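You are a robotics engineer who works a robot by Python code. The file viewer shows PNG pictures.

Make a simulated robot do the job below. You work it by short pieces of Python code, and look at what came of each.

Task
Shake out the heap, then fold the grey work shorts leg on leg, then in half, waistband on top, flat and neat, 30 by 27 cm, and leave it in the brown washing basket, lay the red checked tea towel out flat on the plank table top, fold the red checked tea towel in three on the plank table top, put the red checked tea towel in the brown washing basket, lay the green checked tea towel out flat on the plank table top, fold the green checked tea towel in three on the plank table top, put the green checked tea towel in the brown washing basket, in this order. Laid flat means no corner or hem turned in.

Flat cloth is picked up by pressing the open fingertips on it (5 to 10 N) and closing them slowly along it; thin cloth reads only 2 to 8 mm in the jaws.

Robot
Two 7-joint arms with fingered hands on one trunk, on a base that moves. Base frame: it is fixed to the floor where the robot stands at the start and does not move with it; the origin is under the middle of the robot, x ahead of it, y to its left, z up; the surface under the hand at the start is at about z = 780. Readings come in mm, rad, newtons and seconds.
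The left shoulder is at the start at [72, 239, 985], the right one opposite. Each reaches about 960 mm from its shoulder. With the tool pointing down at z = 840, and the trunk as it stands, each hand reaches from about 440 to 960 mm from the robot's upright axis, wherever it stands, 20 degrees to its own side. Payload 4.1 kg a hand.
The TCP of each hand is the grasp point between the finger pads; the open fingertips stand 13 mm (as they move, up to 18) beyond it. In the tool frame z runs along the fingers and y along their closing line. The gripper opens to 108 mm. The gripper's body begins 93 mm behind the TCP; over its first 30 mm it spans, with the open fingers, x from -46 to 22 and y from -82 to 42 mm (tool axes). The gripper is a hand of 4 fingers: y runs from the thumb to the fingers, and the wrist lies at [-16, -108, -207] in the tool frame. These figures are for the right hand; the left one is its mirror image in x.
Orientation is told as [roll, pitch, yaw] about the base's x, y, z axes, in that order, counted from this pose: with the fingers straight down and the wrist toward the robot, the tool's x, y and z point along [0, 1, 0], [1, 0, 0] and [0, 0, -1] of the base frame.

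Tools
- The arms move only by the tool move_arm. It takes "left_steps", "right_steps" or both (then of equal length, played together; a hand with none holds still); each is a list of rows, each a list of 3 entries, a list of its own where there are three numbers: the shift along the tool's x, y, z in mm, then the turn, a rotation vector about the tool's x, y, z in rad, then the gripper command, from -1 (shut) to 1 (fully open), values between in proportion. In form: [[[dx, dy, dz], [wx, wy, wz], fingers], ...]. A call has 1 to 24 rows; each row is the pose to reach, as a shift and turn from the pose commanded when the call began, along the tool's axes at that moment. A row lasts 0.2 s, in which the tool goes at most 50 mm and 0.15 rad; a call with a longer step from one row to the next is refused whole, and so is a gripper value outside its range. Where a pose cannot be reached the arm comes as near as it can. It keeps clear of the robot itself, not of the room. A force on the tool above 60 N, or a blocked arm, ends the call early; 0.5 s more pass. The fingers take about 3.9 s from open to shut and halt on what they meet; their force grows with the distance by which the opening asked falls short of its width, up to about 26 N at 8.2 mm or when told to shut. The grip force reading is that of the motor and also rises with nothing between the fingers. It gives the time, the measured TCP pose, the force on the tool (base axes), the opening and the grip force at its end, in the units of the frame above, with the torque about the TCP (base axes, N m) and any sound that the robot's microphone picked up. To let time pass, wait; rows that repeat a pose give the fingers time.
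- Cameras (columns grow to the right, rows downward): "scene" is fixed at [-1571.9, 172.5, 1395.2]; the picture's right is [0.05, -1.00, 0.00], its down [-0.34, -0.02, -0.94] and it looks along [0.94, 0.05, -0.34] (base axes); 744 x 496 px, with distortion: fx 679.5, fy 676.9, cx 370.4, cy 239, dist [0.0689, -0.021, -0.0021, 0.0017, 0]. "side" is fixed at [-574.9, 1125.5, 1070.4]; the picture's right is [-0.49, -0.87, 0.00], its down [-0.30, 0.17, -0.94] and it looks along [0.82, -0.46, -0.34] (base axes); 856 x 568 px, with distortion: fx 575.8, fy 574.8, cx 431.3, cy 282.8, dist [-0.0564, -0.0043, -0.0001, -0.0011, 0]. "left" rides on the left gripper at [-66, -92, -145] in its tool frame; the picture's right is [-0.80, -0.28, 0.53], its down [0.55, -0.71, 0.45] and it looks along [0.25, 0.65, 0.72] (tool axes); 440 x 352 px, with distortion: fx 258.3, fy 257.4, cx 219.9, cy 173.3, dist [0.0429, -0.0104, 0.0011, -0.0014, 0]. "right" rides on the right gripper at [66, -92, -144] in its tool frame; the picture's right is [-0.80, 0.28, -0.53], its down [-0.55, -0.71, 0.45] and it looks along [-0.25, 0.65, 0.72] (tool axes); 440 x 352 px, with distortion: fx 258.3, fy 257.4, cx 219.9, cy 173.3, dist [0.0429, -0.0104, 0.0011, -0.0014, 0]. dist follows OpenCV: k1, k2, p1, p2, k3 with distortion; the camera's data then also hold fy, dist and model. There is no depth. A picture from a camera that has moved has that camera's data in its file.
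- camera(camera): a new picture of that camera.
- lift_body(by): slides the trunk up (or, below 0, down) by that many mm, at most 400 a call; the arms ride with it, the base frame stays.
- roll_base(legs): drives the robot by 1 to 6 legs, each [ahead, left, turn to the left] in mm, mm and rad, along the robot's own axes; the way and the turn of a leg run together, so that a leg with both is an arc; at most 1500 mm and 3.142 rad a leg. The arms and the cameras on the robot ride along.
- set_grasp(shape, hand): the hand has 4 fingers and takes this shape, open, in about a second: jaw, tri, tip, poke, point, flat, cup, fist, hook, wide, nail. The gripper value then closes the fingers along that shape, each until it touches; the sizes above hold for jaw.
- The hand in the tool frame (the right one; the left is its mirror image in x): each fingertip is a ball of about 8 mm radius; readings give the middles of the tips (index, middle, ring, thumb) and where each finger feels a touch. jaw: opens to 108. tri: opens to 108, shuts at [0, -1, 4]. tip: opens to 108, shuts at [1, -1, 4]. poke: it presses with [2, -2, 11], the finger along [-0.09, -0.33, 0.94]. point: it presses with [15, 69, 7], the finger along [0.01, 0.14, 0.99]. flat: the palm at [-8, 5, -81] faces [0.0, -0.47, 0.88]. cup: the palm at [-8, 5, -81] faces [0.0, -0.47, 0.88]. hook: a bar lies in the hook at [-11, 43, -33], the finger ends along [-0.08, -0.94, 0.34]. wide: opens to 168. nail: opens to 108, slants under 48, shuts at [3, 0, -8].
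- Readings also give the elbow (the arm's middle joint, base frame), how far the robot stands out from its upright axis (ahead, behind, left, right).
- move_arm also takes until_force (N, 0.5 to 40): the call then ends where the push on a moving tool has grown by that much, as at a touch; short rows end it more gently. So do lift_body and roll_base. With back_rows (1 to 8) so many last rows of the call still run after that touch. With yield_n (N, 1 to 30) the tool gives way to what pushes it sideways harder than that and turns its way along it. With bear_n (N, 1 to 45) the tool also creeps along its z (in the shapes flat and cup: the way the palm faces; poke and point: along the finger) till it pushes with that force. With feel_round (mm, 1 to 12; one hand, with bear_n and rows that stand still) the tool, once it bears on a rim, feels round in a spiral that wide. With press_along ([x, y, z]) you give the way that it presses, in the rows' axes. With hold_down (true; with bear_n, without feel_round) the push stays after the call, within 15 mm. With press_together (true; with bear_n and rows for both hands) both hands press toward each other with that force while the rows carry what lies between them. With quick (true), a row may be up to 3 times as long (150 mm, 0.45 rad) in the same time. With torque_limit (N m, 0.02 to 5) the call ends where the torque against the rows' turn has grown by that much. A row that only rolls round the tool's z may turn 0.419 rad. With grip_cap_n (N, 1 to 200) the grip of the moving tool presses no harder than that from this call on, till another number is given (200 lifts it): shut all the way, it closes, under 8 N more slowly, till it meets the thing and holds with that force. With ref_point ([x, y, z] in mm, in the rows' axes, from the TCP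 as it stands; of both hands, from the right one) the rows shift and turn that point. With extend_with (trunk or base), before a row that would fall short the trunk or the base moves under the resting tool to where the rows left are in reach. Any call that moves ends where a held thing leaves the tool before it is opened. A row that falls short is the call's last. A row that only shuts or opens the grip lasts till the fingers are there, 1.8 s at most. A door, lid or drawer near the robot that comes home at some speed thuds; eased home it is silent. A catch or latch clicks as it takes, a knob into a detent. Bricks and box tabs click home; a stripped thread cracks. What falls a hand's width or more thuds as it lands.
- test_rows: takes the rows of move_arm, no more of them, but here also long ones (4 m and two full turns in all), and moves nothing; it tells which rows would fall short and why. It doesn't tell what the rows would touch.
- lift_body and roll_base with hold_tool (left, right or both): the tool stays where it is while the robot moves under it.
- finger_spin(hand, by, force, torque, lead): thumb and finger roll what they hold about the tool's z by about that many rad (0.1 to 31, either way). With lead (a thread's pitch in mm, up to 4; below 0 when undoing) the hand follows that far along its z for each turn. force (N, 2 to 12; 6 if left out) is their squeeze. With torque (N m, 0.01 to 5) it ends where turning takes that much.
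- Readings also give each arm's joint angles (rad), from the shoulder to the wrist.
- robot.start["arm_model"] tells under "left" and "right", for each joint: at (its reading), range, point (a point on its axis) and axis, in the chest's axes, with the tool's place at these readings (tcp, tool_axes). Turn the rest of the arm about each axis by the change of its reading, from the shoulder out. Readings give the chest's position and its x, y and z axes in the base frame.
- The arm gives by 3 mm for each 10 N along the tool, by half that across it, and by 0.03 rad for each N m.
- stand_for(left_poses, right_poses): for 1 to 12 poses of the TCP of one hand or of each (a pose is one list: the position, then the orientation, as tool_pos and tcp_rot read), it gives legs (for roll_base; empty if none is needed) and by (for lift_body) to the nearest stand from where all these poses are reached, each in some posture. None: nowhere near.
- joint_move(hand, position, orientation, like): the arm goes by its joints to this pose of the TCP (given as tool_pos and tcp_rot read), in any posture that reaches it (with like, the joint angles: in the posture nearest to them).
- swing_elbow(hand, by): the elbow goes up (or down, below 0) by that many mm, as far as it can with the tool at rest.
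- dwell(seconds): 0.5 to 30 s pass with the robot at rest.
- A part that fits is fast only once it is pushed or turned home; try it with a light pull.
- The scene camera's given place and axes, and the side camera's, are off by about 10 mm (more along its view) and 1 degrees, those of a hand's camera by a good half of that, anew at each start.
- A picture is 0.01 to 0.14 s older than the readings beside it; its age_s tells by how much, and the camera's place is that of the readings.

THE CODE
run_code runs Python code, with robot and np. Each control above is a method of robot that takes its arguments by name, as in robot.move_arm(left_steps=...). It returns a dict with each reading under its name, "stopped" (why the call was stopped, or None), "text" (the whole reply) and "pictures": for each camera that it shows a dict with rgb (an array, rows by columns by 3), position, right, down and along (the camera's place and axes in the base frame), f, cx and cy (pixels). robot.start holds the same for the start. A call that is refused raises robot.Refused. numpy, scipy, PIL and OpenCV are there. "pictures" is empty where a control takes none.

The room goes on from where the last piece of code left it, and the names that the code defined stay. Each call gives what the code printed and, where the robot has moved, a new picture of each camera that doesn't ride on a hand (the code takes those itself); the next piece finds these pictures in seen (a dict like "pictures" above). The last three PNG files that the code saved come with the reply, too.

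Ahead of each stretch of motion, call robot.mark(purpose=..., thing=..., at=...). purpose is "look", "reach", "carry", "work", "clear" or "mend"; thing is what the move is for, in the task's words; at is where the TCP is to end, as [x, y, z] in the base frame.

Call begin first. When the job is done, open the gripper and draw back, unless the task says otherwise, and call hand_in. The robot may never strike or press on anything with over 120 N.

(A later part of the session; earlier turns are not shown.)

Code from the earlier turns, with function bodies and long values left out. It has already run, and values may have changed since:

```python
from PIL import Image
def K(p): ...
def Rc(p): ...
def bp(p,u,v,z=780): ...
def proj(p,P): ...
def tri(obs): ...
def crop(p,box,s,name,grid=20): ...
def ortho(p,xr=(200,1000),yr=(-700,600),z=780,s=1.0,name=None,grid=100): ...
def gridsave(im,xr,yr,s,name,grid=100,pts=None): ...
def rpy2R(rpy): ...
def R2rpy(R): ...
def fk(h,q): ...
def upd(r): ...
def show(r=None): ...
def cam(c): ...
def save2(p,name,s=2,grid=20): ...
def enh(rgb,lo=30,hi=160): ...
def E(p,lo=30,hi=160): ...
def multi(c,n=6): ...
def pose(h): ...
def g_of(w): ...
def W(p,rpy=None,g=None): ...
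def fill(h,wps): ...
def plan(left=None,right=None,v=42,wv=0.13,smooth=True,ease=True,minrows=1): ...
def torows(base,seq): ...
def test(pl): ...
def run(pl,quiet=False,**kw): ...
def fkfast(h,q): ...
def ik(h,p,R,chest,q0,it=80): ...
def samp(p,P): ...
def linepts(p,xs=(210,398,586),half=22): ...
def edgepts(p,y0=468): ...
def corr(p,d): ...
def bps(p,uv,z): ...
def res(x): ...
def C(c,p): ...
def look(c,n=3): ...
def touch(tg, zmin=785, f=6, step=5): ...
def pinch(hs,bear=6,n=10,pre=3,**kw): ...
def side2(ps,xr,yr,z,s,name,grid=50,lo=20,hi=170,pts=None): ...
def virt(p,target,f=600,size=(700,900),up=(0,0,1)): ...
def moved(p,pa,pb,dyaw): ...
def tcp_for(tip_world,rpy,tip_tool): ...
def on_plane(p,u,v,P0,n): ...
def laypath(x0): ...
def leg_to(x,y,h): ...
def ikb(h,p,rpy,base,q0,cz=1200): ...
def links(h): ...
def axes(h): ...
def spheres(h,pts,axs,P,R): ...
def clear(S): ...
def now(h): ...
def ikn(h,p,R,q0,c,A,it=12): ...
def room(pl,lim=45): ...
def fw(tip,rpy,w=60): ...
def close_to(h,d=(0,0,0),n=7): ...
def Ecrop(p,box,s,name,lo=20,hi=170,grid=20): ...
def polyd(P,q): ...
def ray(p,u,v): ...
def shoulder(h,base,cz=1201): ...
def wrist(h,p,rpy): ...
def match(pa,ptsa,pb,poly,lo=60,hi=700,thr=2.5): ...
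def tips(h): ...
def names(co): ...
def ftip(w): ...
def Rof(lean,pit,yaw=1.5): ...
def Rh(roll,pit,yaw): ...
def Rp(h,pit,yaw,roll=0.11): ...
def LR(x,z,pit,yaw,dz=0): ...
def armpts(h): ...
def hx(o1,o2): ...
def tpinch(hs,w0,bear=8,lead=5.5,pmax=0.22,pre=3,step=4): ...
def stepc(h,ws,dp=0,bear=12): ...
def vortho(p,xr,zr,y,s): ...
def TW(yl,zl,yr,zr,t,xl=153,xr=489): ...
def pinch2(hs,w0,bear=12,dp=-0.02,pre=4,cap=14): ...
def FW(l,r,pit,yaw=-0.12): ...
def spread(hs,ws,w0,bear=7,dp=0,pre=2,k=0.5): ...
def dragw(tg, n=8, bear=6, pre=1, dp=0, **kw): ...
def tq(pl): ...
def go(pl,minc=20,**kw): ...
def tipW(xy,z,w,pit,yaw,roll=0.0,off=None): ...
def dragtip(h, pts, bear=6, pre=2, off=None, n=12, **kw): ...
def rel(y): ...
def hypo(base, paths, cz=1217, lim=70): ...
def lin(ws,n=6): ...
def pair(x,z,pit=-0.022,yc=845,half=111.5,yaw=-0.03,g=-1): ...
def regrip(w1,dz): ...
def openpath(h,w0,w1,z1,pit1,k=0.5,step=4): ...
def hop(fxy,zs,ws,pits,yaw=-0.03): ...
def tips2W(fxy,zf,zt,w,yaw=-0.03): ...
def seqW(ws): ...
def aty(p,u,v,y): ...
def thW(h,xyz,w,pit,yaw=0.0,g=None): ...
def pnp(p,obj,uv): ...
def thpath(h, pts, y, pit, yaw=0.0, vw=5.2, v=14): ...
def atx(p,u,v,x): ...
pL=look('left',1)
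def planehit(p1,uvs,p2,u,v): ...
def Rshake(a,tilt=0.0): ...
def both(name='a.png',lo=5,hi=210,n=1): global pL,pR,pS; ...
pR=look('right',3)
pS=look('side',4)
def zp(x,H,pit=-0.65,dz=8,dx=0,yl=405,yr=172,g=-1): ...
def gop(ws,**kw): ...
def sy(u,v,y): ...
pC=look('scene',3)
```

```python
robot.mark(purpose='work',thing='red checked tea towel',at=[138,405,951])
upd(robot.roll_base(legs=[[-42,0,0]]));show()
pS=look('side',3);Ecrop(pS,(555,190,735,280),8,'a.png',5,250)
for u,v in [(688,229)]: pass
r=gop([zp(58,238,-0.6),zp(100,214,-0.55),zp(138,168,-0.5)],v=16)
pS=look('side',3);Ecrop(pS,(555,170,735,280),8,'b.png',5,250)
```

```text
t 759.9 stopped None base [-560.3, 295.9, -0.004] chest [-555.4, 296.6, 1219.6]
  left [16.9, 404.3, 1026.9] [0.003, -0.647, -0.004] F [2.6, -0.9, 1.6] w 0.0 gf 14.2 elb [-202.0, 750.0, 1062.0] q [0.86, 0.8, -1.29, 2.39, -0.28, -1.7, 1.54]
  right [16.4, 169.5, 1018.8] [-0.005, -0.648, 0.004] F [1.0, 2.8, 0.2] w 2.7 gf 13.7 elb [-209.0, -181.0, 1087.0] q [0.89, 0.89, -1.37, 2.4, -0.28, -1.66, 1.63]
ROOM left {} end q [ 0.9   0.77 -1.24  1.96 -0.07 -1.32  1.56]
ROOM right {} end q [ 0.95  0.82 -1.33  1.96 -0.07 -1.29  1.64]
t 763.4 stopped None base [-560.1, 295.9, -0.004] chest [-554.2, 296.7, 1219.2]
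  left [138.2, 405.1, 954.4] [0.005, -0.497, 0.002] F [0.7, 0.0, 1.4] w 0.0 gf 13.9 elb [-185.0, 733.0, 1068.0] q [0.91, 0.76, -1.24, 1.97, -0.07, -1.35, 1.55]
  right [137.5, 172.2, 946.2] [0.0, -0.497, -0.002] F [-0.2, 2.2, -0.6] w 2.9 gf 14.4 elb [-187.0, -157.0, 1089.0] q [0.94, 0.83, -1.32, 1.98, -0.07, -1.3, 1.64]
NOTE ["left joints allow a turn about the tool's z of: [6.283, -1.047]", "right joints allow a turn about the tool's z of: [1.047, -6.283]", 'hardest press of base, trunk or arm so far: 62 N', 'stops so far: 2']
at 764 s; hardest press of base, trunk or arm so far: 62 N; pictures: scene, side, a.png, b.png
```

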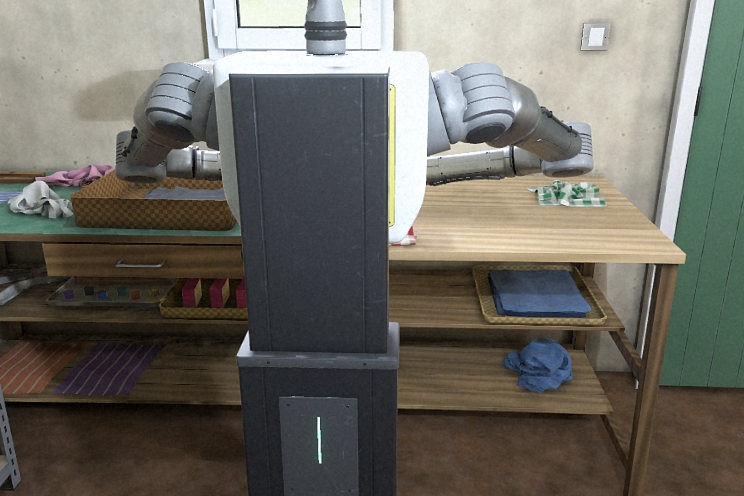

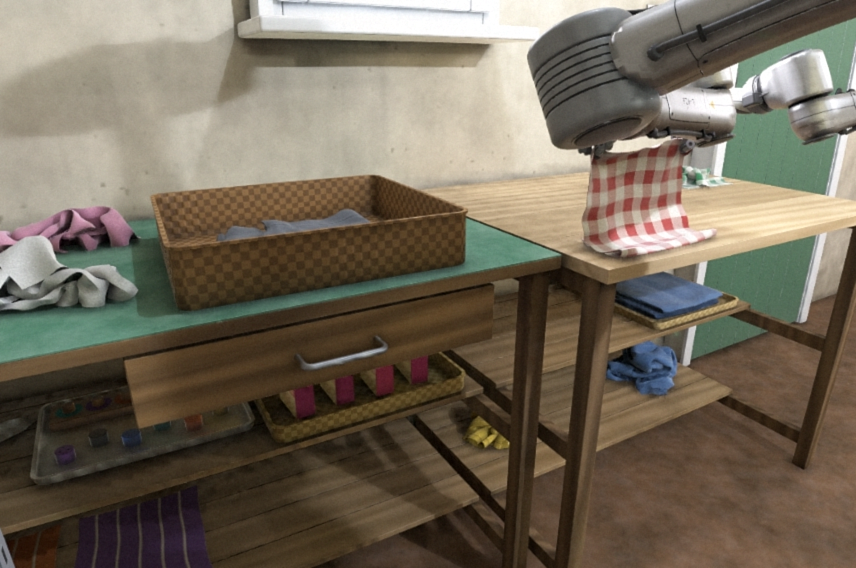

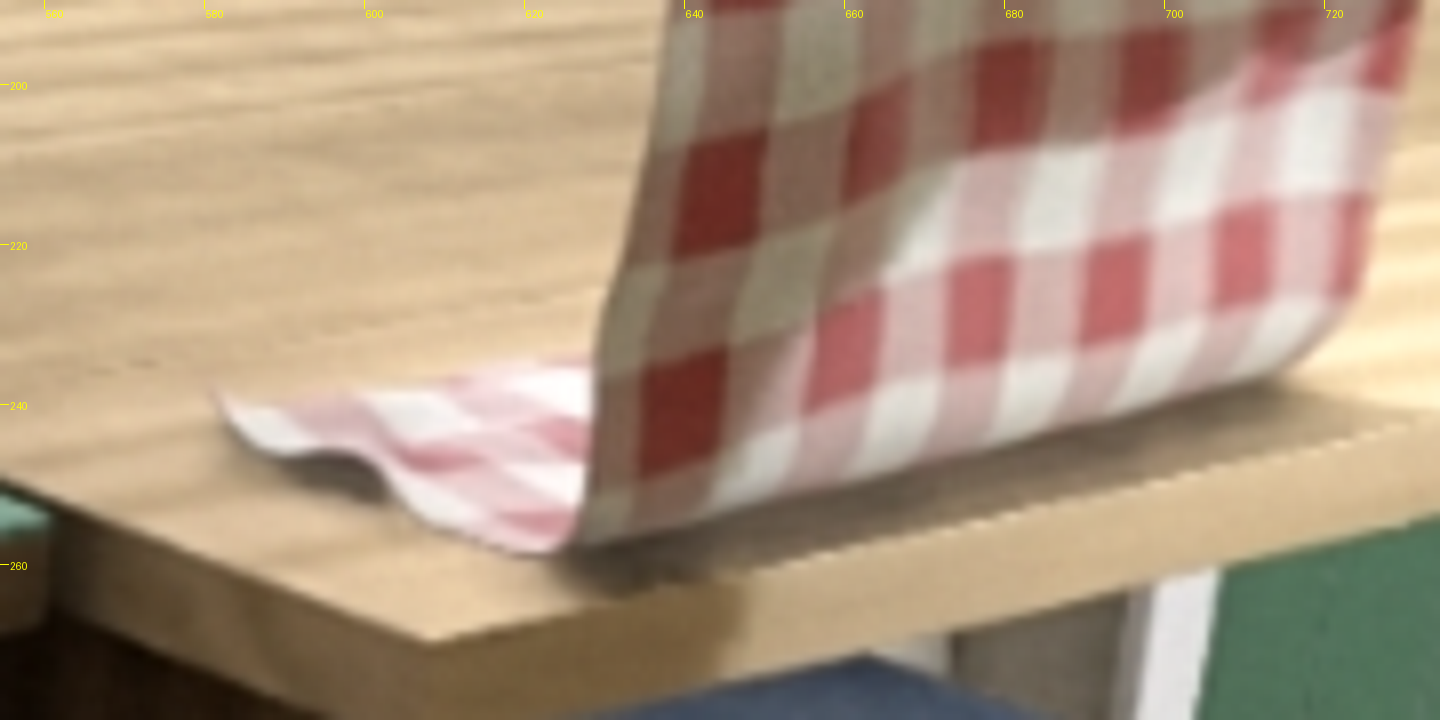

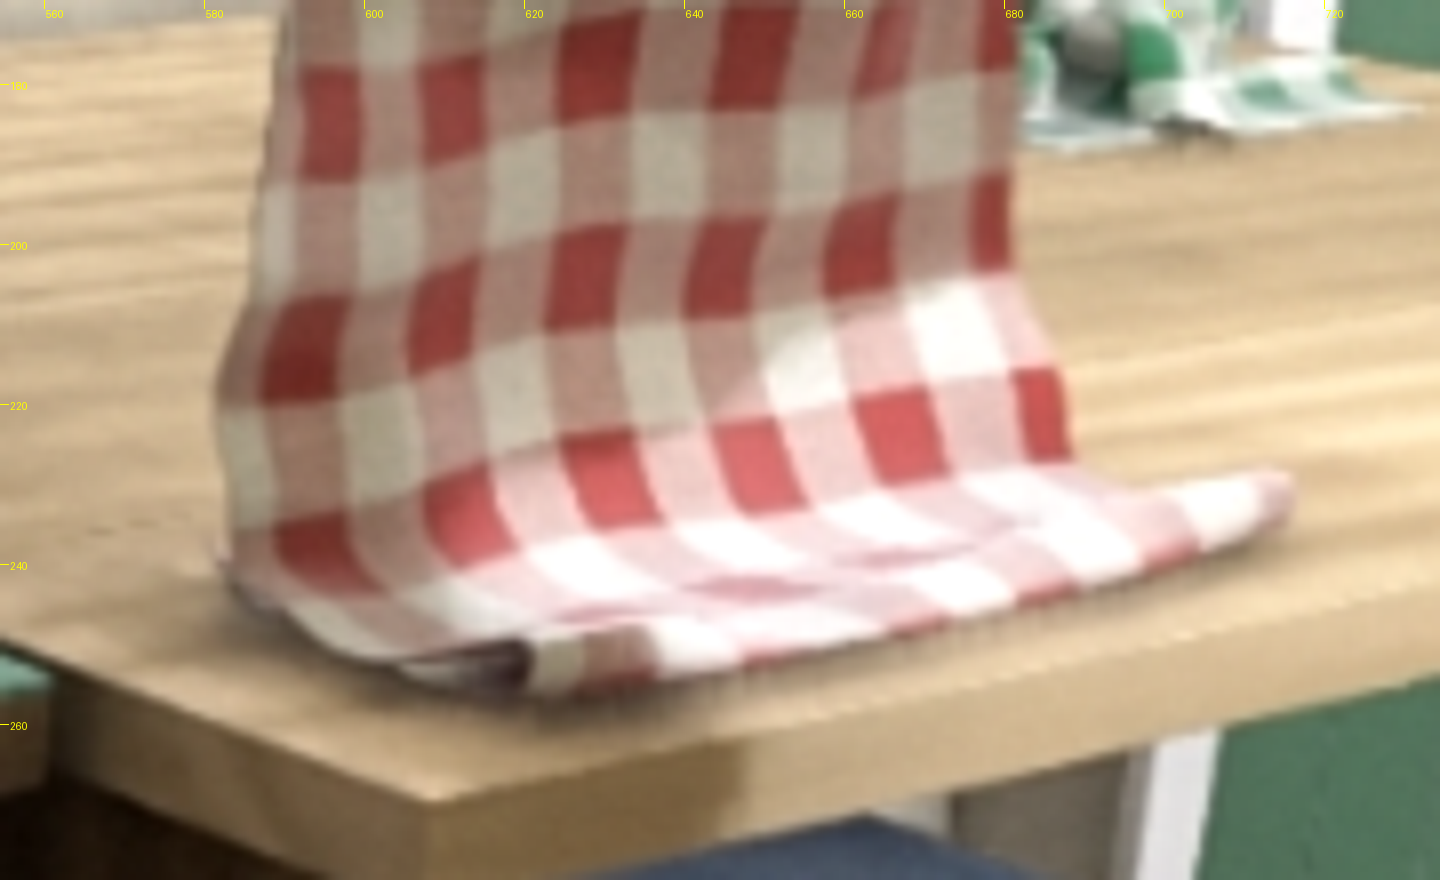

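```python
print(bp(pS,622+4.3,256+2.4,787).round(0),bp(pS,715+4.3,235+2.4,787).round(0),bp(pS,607.5+4.3,269.5+2.4,782).round(0),bp(pS,735+4.3,242+2.4,782).round(0))
robot.mark(purpose='work',thing='red checked tea towel',at=[186,405,903])
r=gop([zp(164,140,-0.45),zp(186,117,-0.45)],v=14)
both();Ecrop(pS,(545,170,735,280),8,'b.png',5,250)
```

```text
[ 50. 404. 787.] [ 58. 146. 787.] [ 23. 465. 782.] [ 20. 139. 782.]
ROOM left {} end q [ 0.91  0.7  -1.26  1.72 -0.04 -1.16  1.56]
ROOM right {} end q [ 0.95  0.74 -1.34  1.72 -0.04 -1.12  1.64]
t 766.0 stopped None base [-560.2, 295.9, -0.004] chest [-554.1, 296.6, 1218.9]
  left [186.1, 404.6, 903.4] [-0.005, -0.457, 0.0] F [1.1, -1.0, 1.2] w 0.0 gf 13.6 elb [-179.0, 713.0, 1056.0] q [0.91, 0.7, -1.25, 1.74, -0.05, -1.16, 1.56]
  right [186.4, 171.7, 894.6] [-0.004, -0.455, 0.0] F [1.3, 0.0, -1.5] w 2.9 gf 14.6 elb [-177.0, -132.0, 1074.0] q [0.95, 0.75, -1.34, 1.73, -0.05, -1.13, 1.64]
NOTE ["left joints allow a turn about the tool's z of: [6.283, -1.222]", "right joints allow a turn about the tool's z of: [1.222, -6.283]", 'hardest press of base, trunk or arm so far: 62 N', 'stops so far: 2']
at 767 s; hardest press of base, trunk or arm so far: 62 N; pictures: scene, side, a.png, b.png
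```

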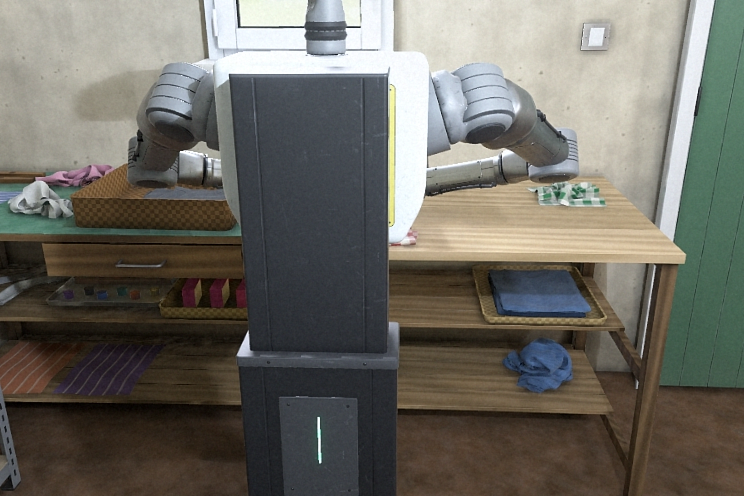

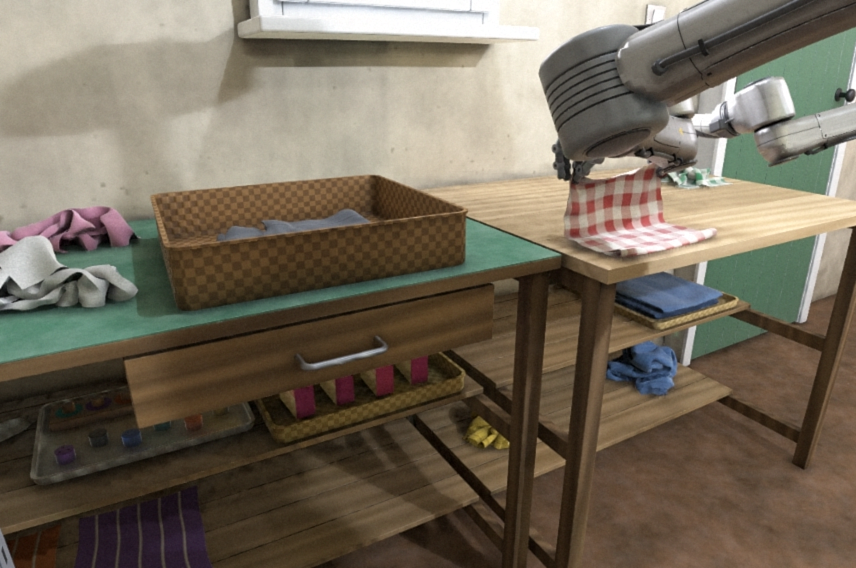

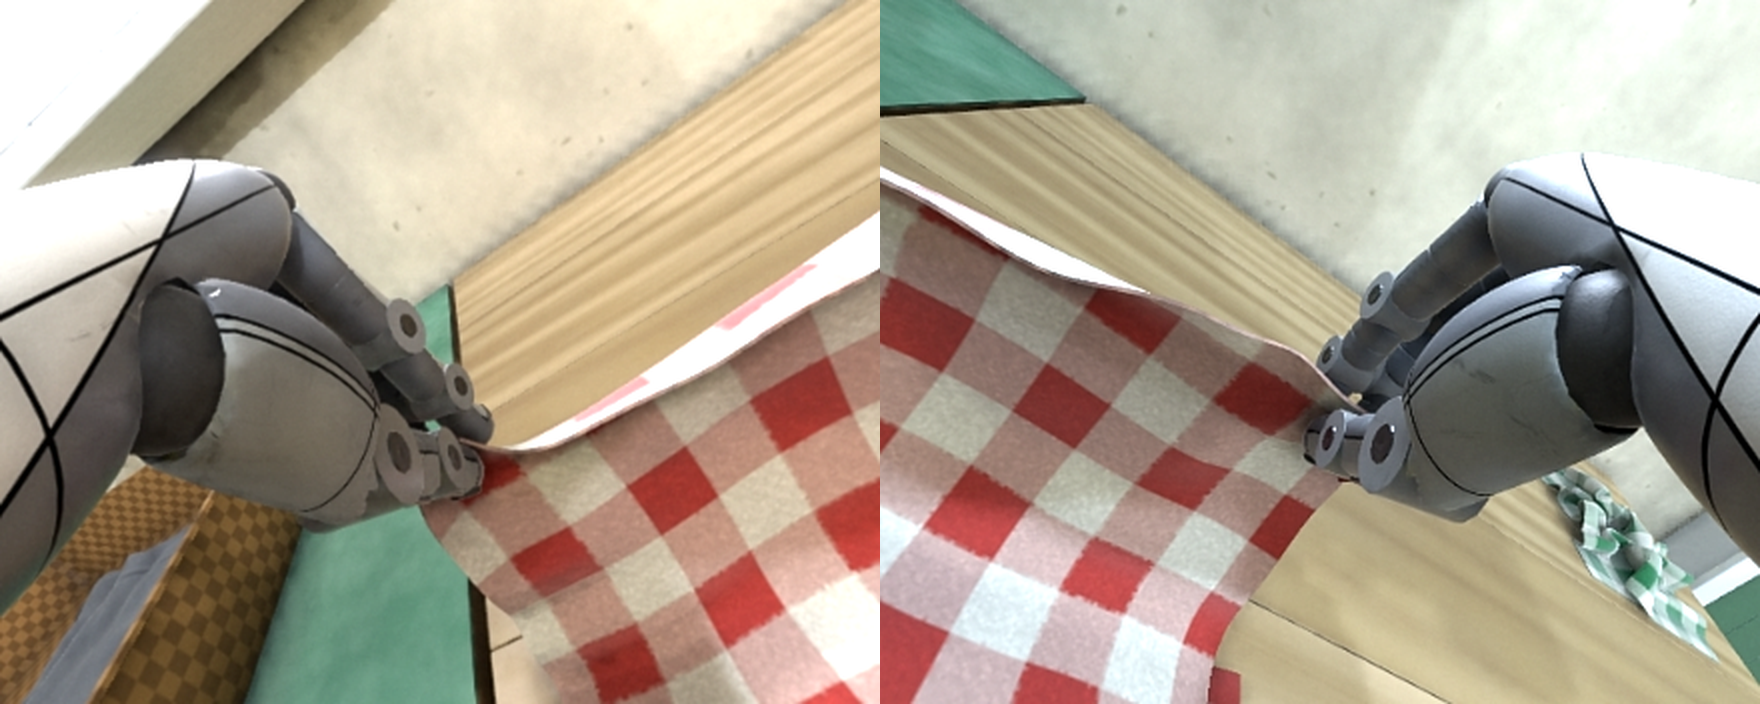

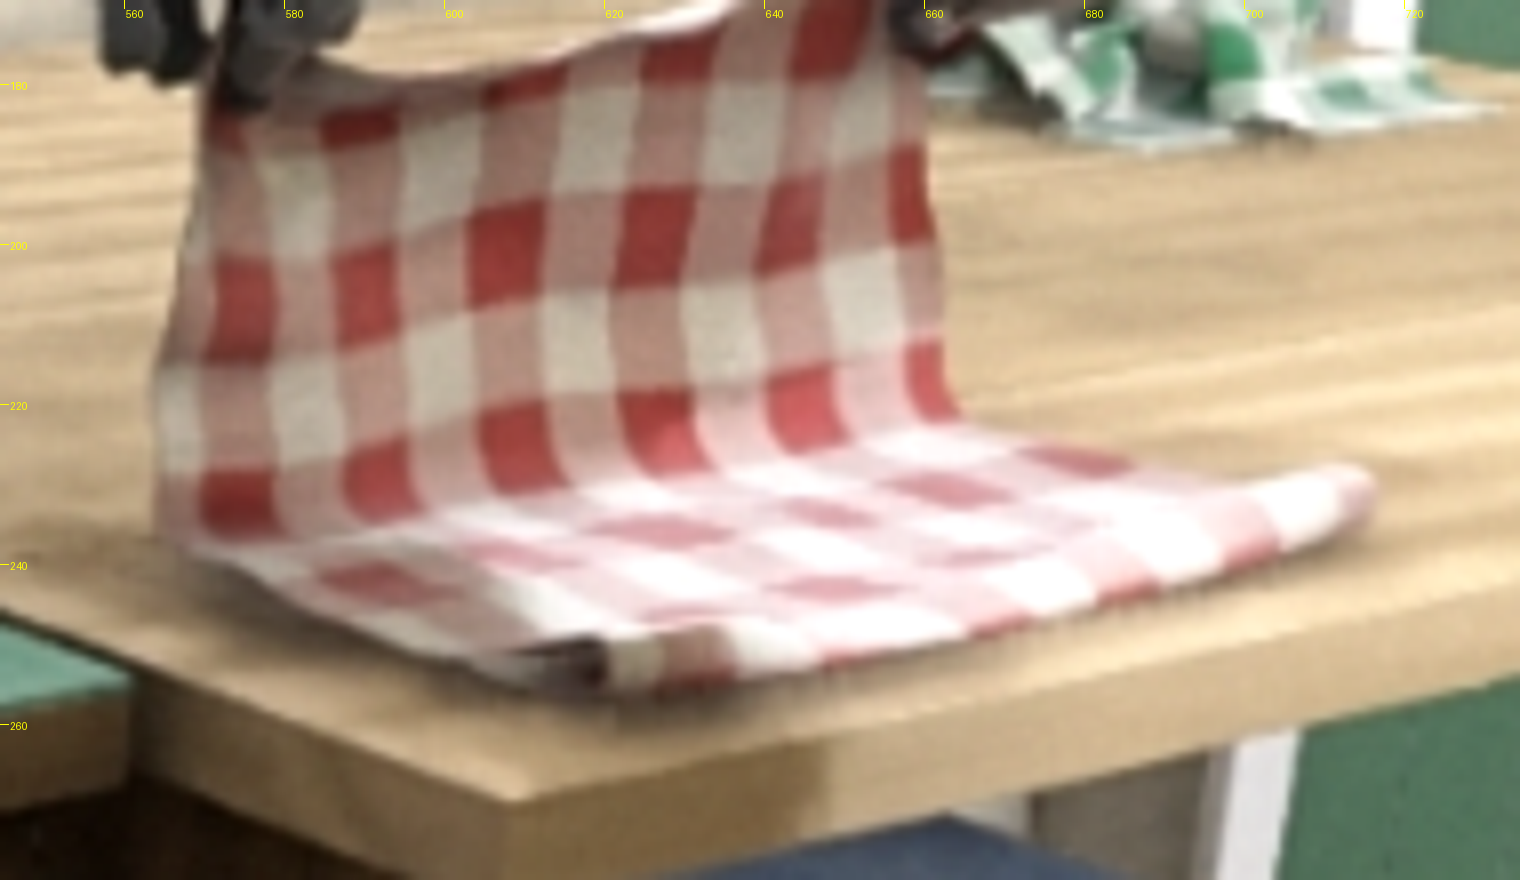

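```python
print(bp(pR,180,336,785).round(0),bp(pR,166,336,785).round(0),sy(564,236,420),sy(663,221,150))
robot.mark(purpose='work',thing='red checked tea towel',at=[68,403,816])
r=gop([zp(160,115,-0.55,7,3,404,171),zp(131,104,-0.65,6,6,404,171),zp(104,83,-0.75,4,9,403,170),zp(86,57,-0.85,2,12,403,170),zp(77,35,-0.9,0,13,403,170)],v=13)
both();Ecrop(pS,(545,170,735,280),8,'b.png',5,250);print(tips('left'),tips('right'))
```

```text
[169. 137. 785.] [164. 149. 785.] [174.0, 420.0, 793.0] [175.0, 150.0, 789.0]
ROOM left {} end q [ 0.58  0.64 -1.41  1.64 -0.96 -1.28  2.  ]
ROOM right {} end q [ 0.63  0.68 -1.46  1.63 -0.92 -1.28  2.06]
t 770.4 stopped None base [-560.2, 295.9, -0.004] chest [-555.3, 296.6, 1219.5]
  left [70.8, 403.0, 817.6] [-0.007, -0.894, 0.004] F [2.7, -0.5, 2.4] w 0.0 gf 13.7 elb [-271.0, 720.0, 957.0] q [0.57, 0.64, -1.4, 1.65, -0.95, -1.28, 1.99]
  right [83.3, 170.0, 817.6] [0.0, -0.897, 0.005] F [0.9, 1.9, 0.4] w 2.5 gf 14.6 elb [-261.0, -140.0, 976.0] q [0.62, 0.69, -1.45, 1.64, -0.93, -1.27, 2.06]
NOTE ["left joints allow a turn about the tool's z of: [2.443, -2.269]", "right joints allow a turn about the tool's z of: [2.269, -6.109]", 'hardest press of base, trunk or arm so far: 62 N', 'stops so far: 2']
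[[ 76.65436137 392.18719578 816.65146548]
 [ 76.83883775 411.78621029 816.44028133]
 [ 71.49585677 429.70094289 817.98135559]
 [ 68.61090576 402.56535018 808.96988146]] [[ 91.91004947 177.64314561 821.69992357]
 [ 89.82455698 160.63250556 821.3855256 ]
 [ 86.02640134 142.91329337 819.24227267]
 [ 81.55721603 172.89132226 812.06981378]]
at 770 s; hardest press of base, trunk or arm so far: 62 N; pictures: scene, side, a.png, b.png
```

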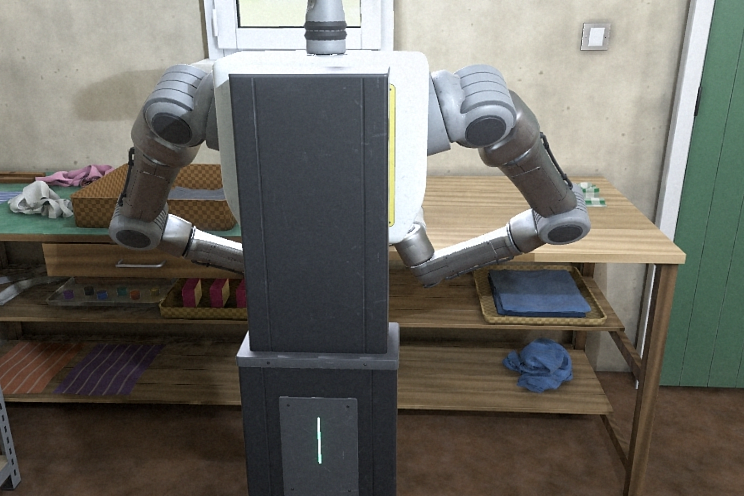

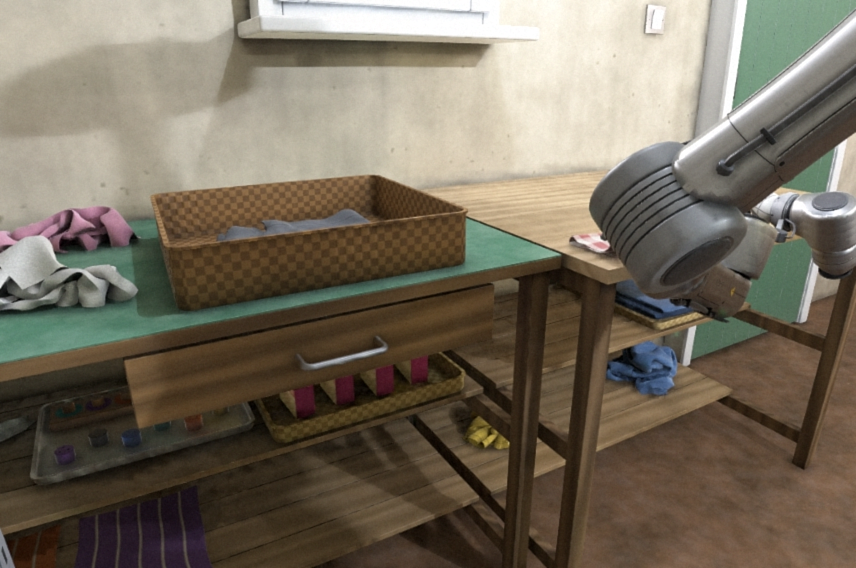

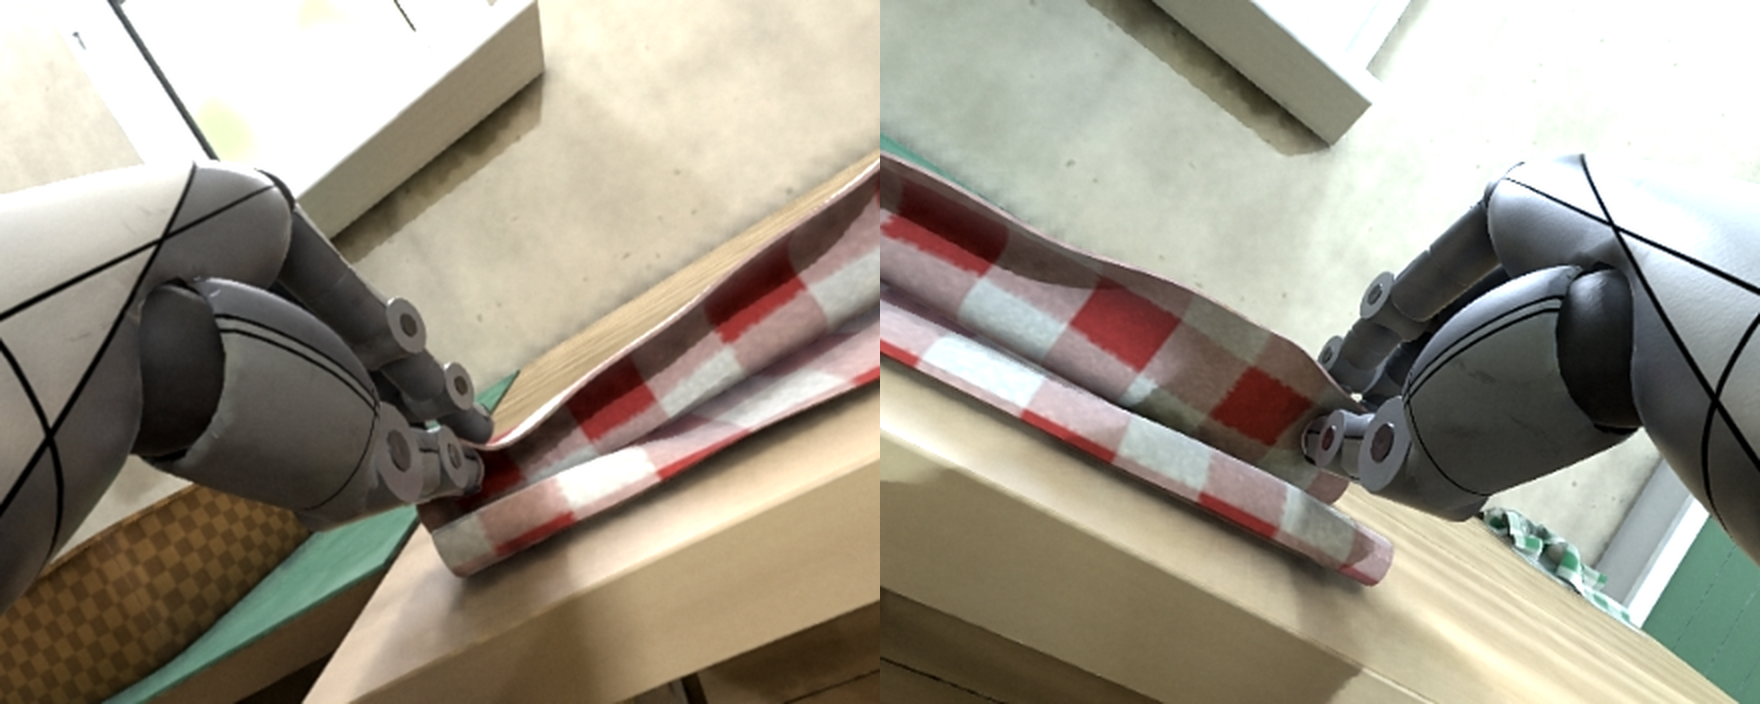

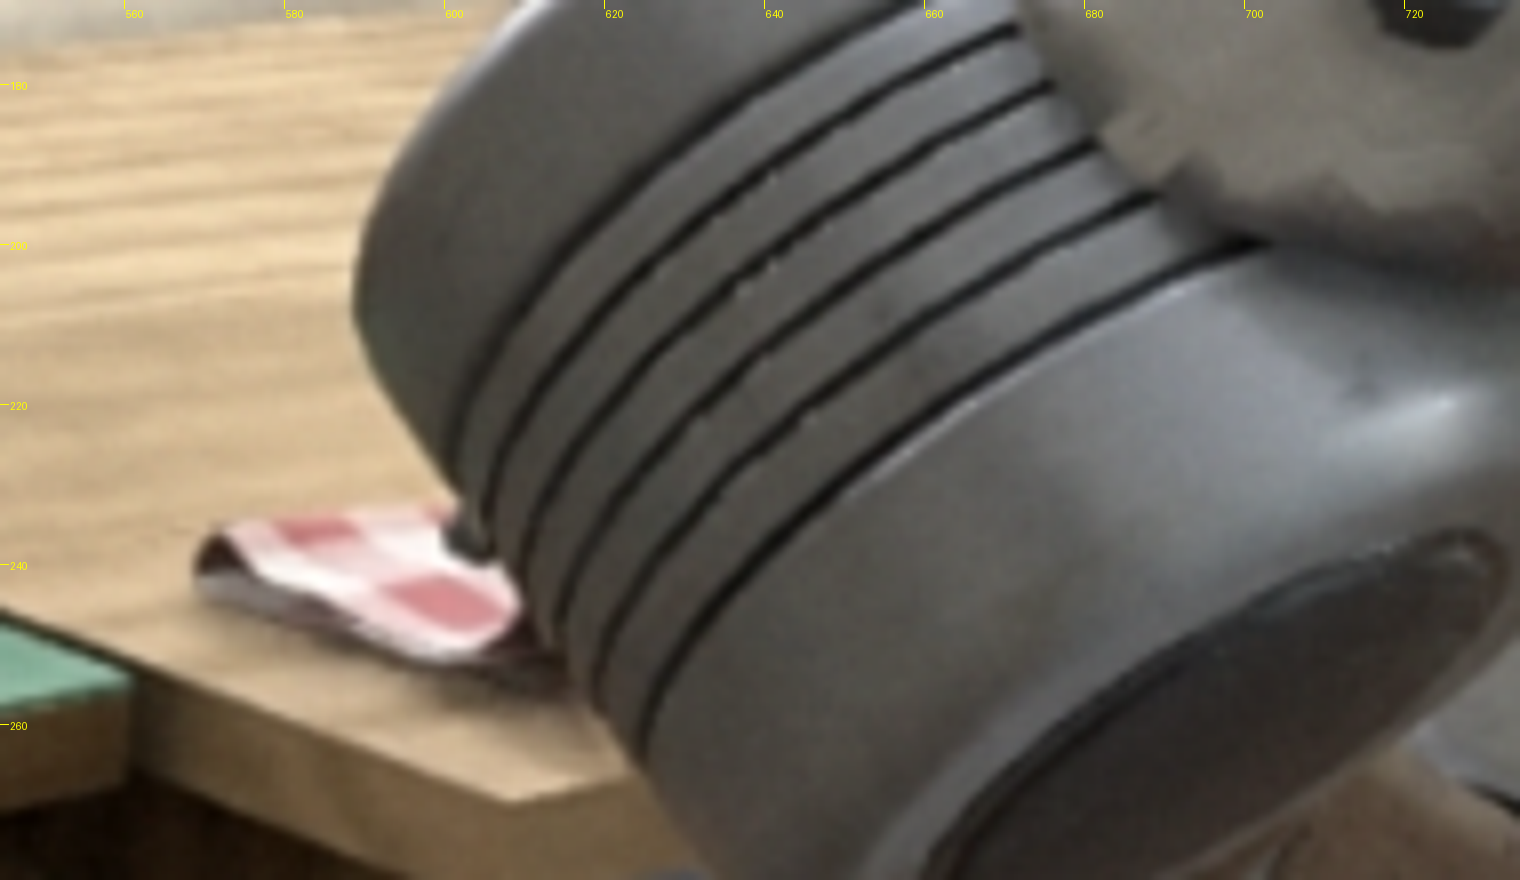

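```python
robot.mark(purpose='clear',thing='red checked tea towel',at=[25,398,850])
tl=tips('left')[3];tr=tips('right')[3]
def rel(h,t,y1):
    return thpath(h,[(t[0]-2,811,16,t[1],-0.9),(t[0]-28,812,32,t[1],-0.9),(12,813,48,t[1],-0.88),(-12,818,64,y1,-0.78),(-16,826,92,y1,-0.62)],t[1],-0.9,v=18)
sl_=rel('left',tl,398);sr_=rel('right',tr,174)
n=max(len(sl_),len(sr_));sl_+= [sl_[-1]]*(n-len(sl_));sr_+=[sr_[-1]]*(n-len(sr_))
r=go({'left':sl_,'right':sr_})
upd(robot.dwell(seconds=1.5))
both(n=2,hi=240);Ecrop(pS,(545,170,735,280),8,'b.png',5,250);print(tips('left'),tips('right'))
```

```text
ROOM left {} end q [ 0.59  0.69 -1.34  2.01 -0.57 -1.4   1.66]
ROOM right {} end q [ 0.63  0.75 -1.4   2.03 -0.55 -1.4   1.72]
t 774.5 stopped None base [-560.2, 295.9, -0.004] chest [-555.4, 296.7, 1219.4]
  left [26.3, 391.8, 859.9] [0.005, -0.621, -0.005] F [2.3, -1.2, -0.6] w 64.7 gf 0.0 elb [-266.0, 733.0, 970.0] q [0.59, 0.68, -1.35, 2.02, -0.57, -1.41, 1.65]
  right [26.6, 180.1, 860.0] [0.003, -0.618, -0.004] F [0.8, 0.4, -0.1] w 67.2 gf 0.0 elb [-263.0, -161.0, 992.0] q [0.63, 0.76, -1.4, 2.04, -0.56, -1.4, 1.72]
NOTE ["left joints allow a turn about the tool's z of: [4.363, -0.873]", "right joints allow a turn about the tool's z of: [0.873, -4.538]", 'hardest press of base, trunk or arm so far: 62 N', 'stops so far: 2']
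[[ 70.62986827 382.59534895 887.40888709]
 [ 71.39990836 400.49499875 887.14511557]
 [ 70.06412963 419.37867751 891.89404932]
 [-16.81405067 398.03007217 825.50234171]] [[ 72.62580535 188.67722222 886.3025693 ]
 [ 71.44072645 170.37477744 887.88563702]
 [ 71.02458913 153.37062584 889.77393204]
 [-16.17403364 174.23612251 825.95629157]]
at 776 s; hardest press of base, trunk or arm so far: 62 N; pictures: scene, side, a.png, b.png
```

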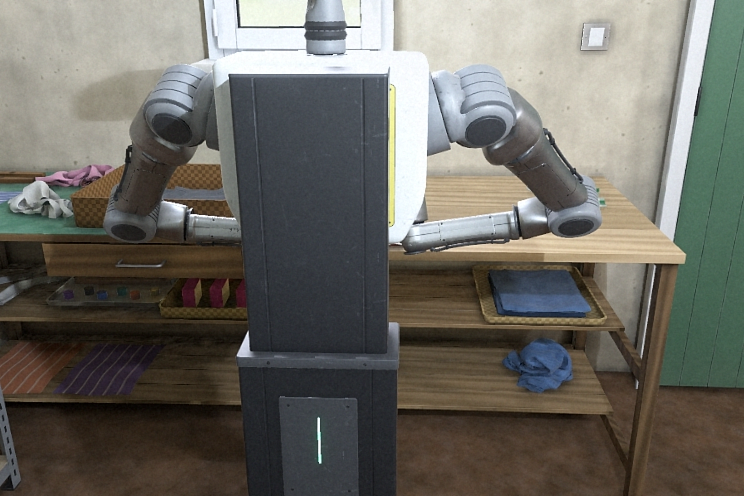

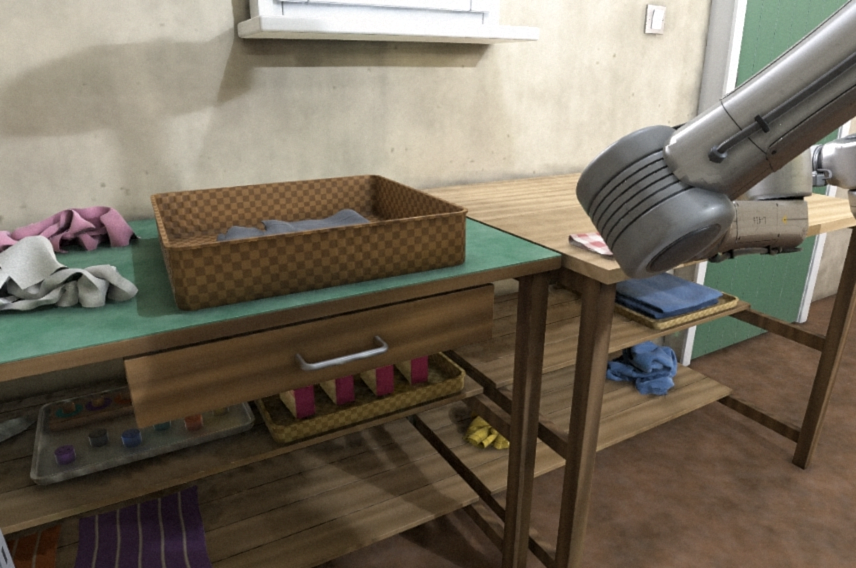

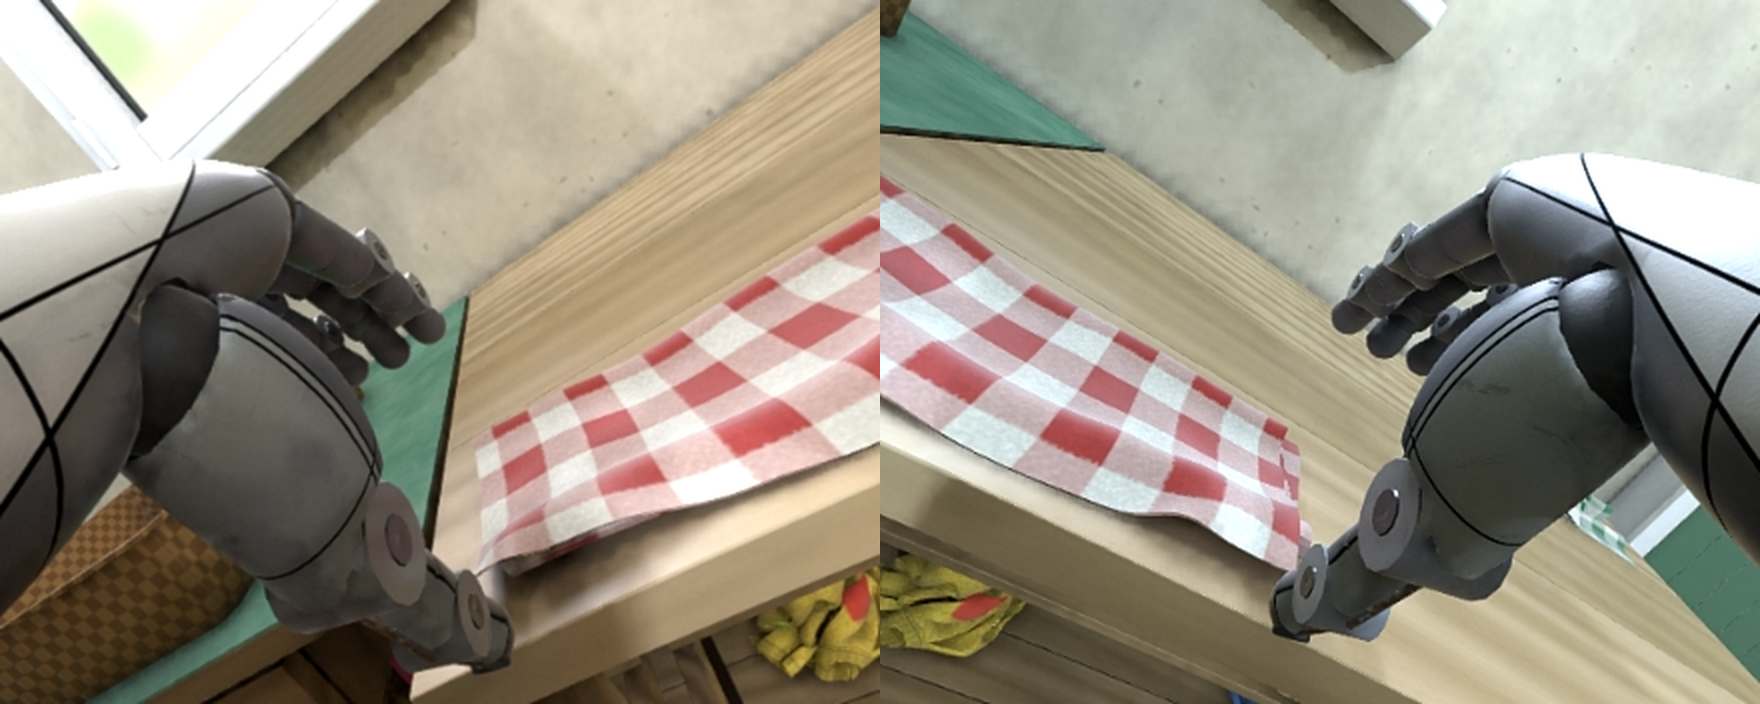

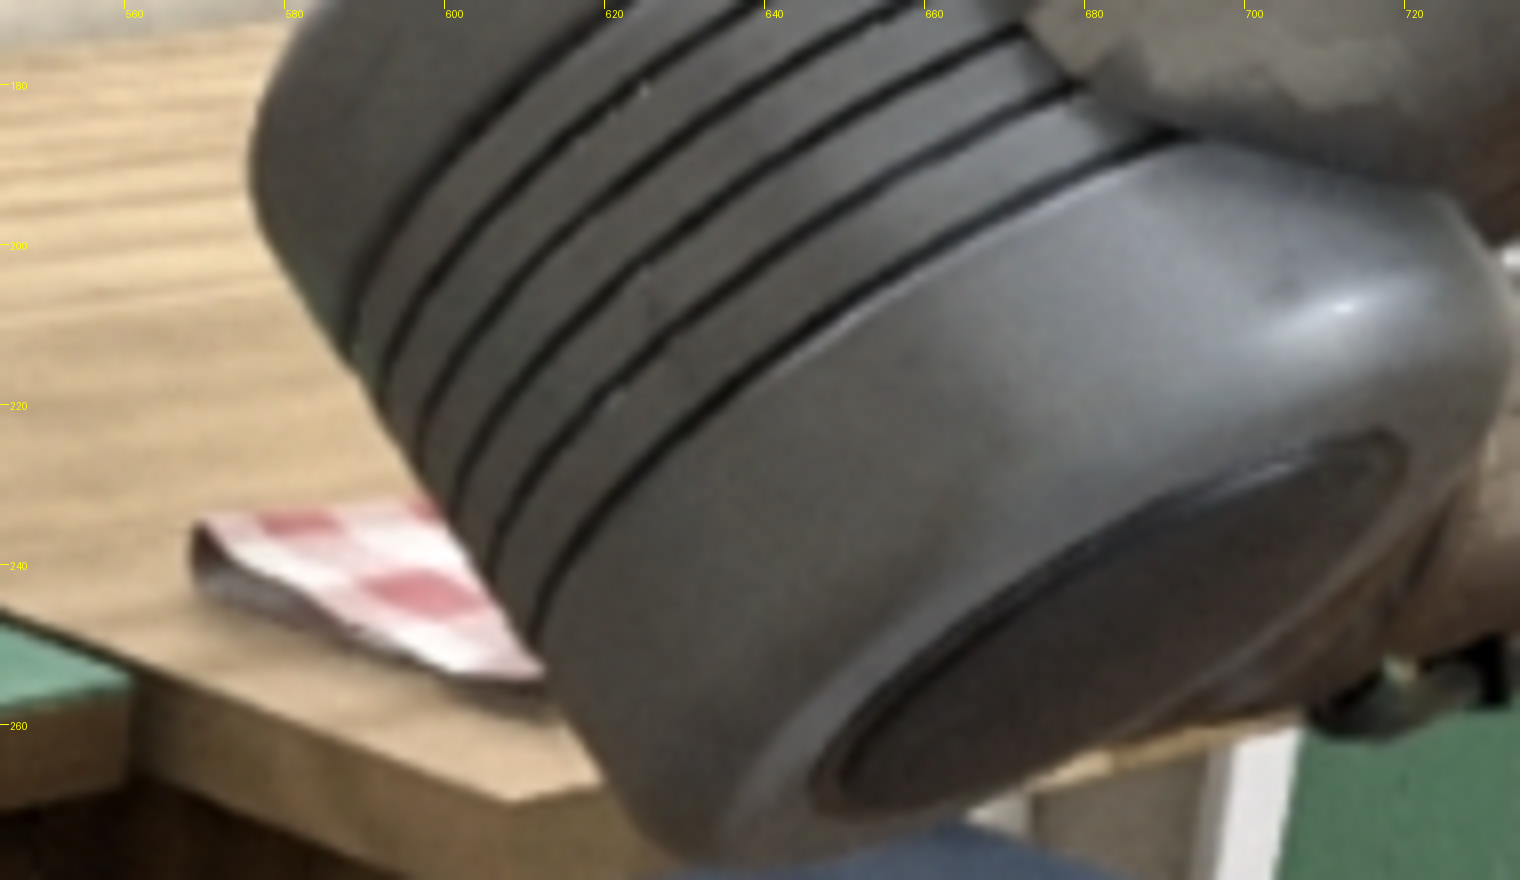

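```python
xr=(0,220);yr=(110,460)
ims=[]
for p in (pL,pR):
    gridsave(ortho(E(p,5,240),xr,yr,z=795,s=2.5),xr,yr,2.5,'/tmp/t.png',20,None);ims.append(np.array(Image.open('/tmp/t.png')))
Image.fromarray(np.hstack(ims)).save('a.png')
print(tri([(pL,385,192),(pR,8,128)]))
show()
```

```text
(array([ -7.77241872, 304.03646286, 847.4275159 ]), [3.4688911392452666, 3.4688911392451534])
t 776.1 stopped None base [-560.1, 295.9, -0.004] chest [-555.5, 296.6, 1219.4]
  left [26.1, 391.6, 860.0] [0.005, -0.621, -0.005] F [2.3, -1.2, -0.7] w 94.0 gf 0.0 elb [-266.0, 733.0, 970.0] q [0.59, 0.68, -1.35, 2.01, -0.58, -1.41, 1.65]
  right [26.4, 180.1, 859.8] [0.003, -0.62, -0.003] F [0.8, 0.4, -0.3] w 93.9 gf 0.1 elb [-263.0, -161.0, 992.0] q [0.63, 0.76, -1.4, 2.04, -0.56, -1.4, 1.72]
at 776 s; hardest press of base, trunk or arm so far: 62 N; pictures: t.png, a.png
```

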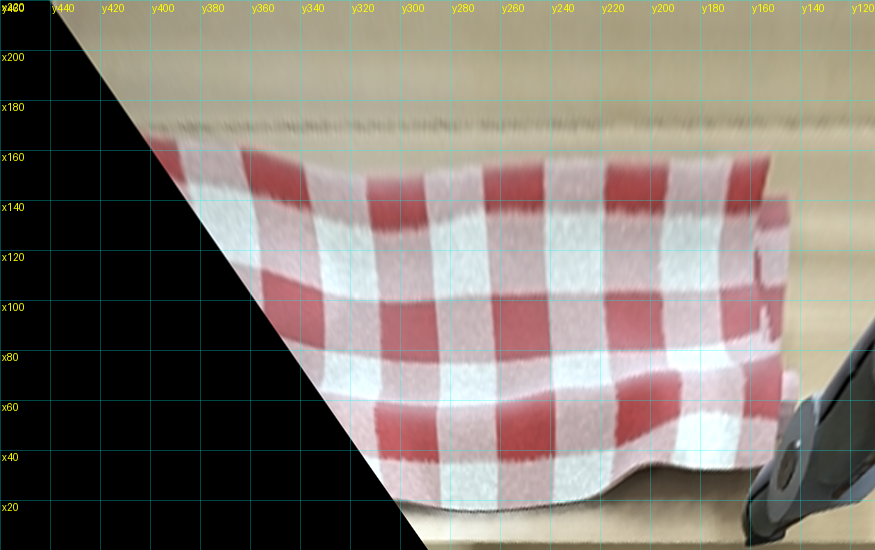

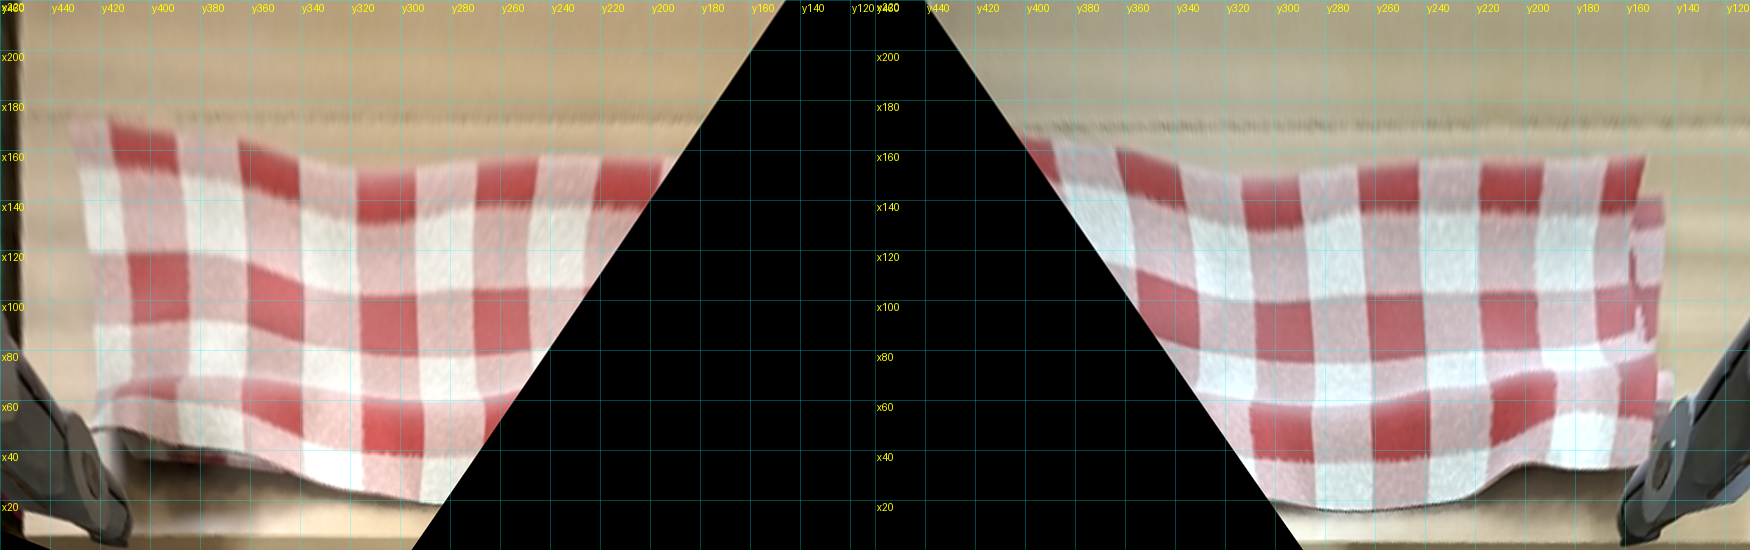

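```python
def fW(h,xyz,w,pit,yaw=0.0):
    R_=Rh(0,pit,yaw);return W(np.array(xyz,float)-R_@np.array([0,w/2+7.7,4.]),R_,g_of(w))
robot.mark(purpose='reach',thing='red checked tea towel',at=[42,392,767])
pl=plan(left=[fW('left',[83,392,835],92,-0.62),fW('left',[88,392,806],92,-0.62)],right=[fW('right',[84,180,835],92,-0.62),fW('right',[89,180,806],92,-0.62)],v=20)
r=go(pl,quiet=True)
if r and not r['stopped']:
    r=touch({'left':None,'right':None},zmin=pose('left')[0][2]-17,f=5,step=4)
print(tips('left'),tips('right'))
both(n=1,hi=240)
```

```text
ROOM left {} end q [ 0.55  0.63 -1.39  1.75 -0.67 -1.25  1.82]
ROOM right {} end q [ 0.59  0.68 -1.44  1.77 -0.66 -1.26  1.87]
NOTE ["left joints allow a turn about the tool's z of: [6.283, -0.873]", "right joints allow a turn about the tool's z of: [0.873, -6.283]", 'hardest press of base, trunk or arm so far: 62 N', 'stops so far: 2']
t 779.3 stopped None base [-560.2, 295.9, -0.004] chest [-556.1, 296.6, 1219.6]
  left [41.9, 392.7, 762.1] [0.005, -0.625, -0.005] F [3.7, -0.9, 1.6] w 94.4 gf 0.0 elb [-281.0, 714.0, 946.0] q [0.54, 0.62, -1.4, 1.71, -0.7, -1.24, 1.85]
  right [42.5, 180.0, 762.2] [0.003, -0.623, -0.003] F [-0.7, -0.7, 2.0] w 94.1 gf 0.1 elb [-275.0, -138.0, 963.0] q [0.57, 0.67, -1.45, 1.73, -0.69, -1.24, 1.91]
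NOTE ["left joints allow a turn about the tool's z of: [6.283, -0.873]", "right joints allow a turn about the tool's z of: [0.873, -6.109]", 'hardest press of base, trunk or arm so far: 62 N', 'stops so far: 2']
[[ 88.5355119  383.38782067 790.54490018]
 [ 88.10045222 401.791496   789.90814476]
 [ 85.73620477 420.47931714 794.16909245]
 [ -0.87571857 399.1293805  727.43083549]] [[8.98068092e+01 1.89273679e+02 7.89799179e+02]
 [8.87596634e+01 1.69675321e+02 7.89632363e+02]
 [8.70344667e+01 1.53270896e+02 7.92307911e+02]
 [2.76883780e-02 1.74135817e+02 7.28228775e+02]]
at 779 s; hardest press of base, trunk or arm so far: 62 N; pictures: scene, side, a.png
```

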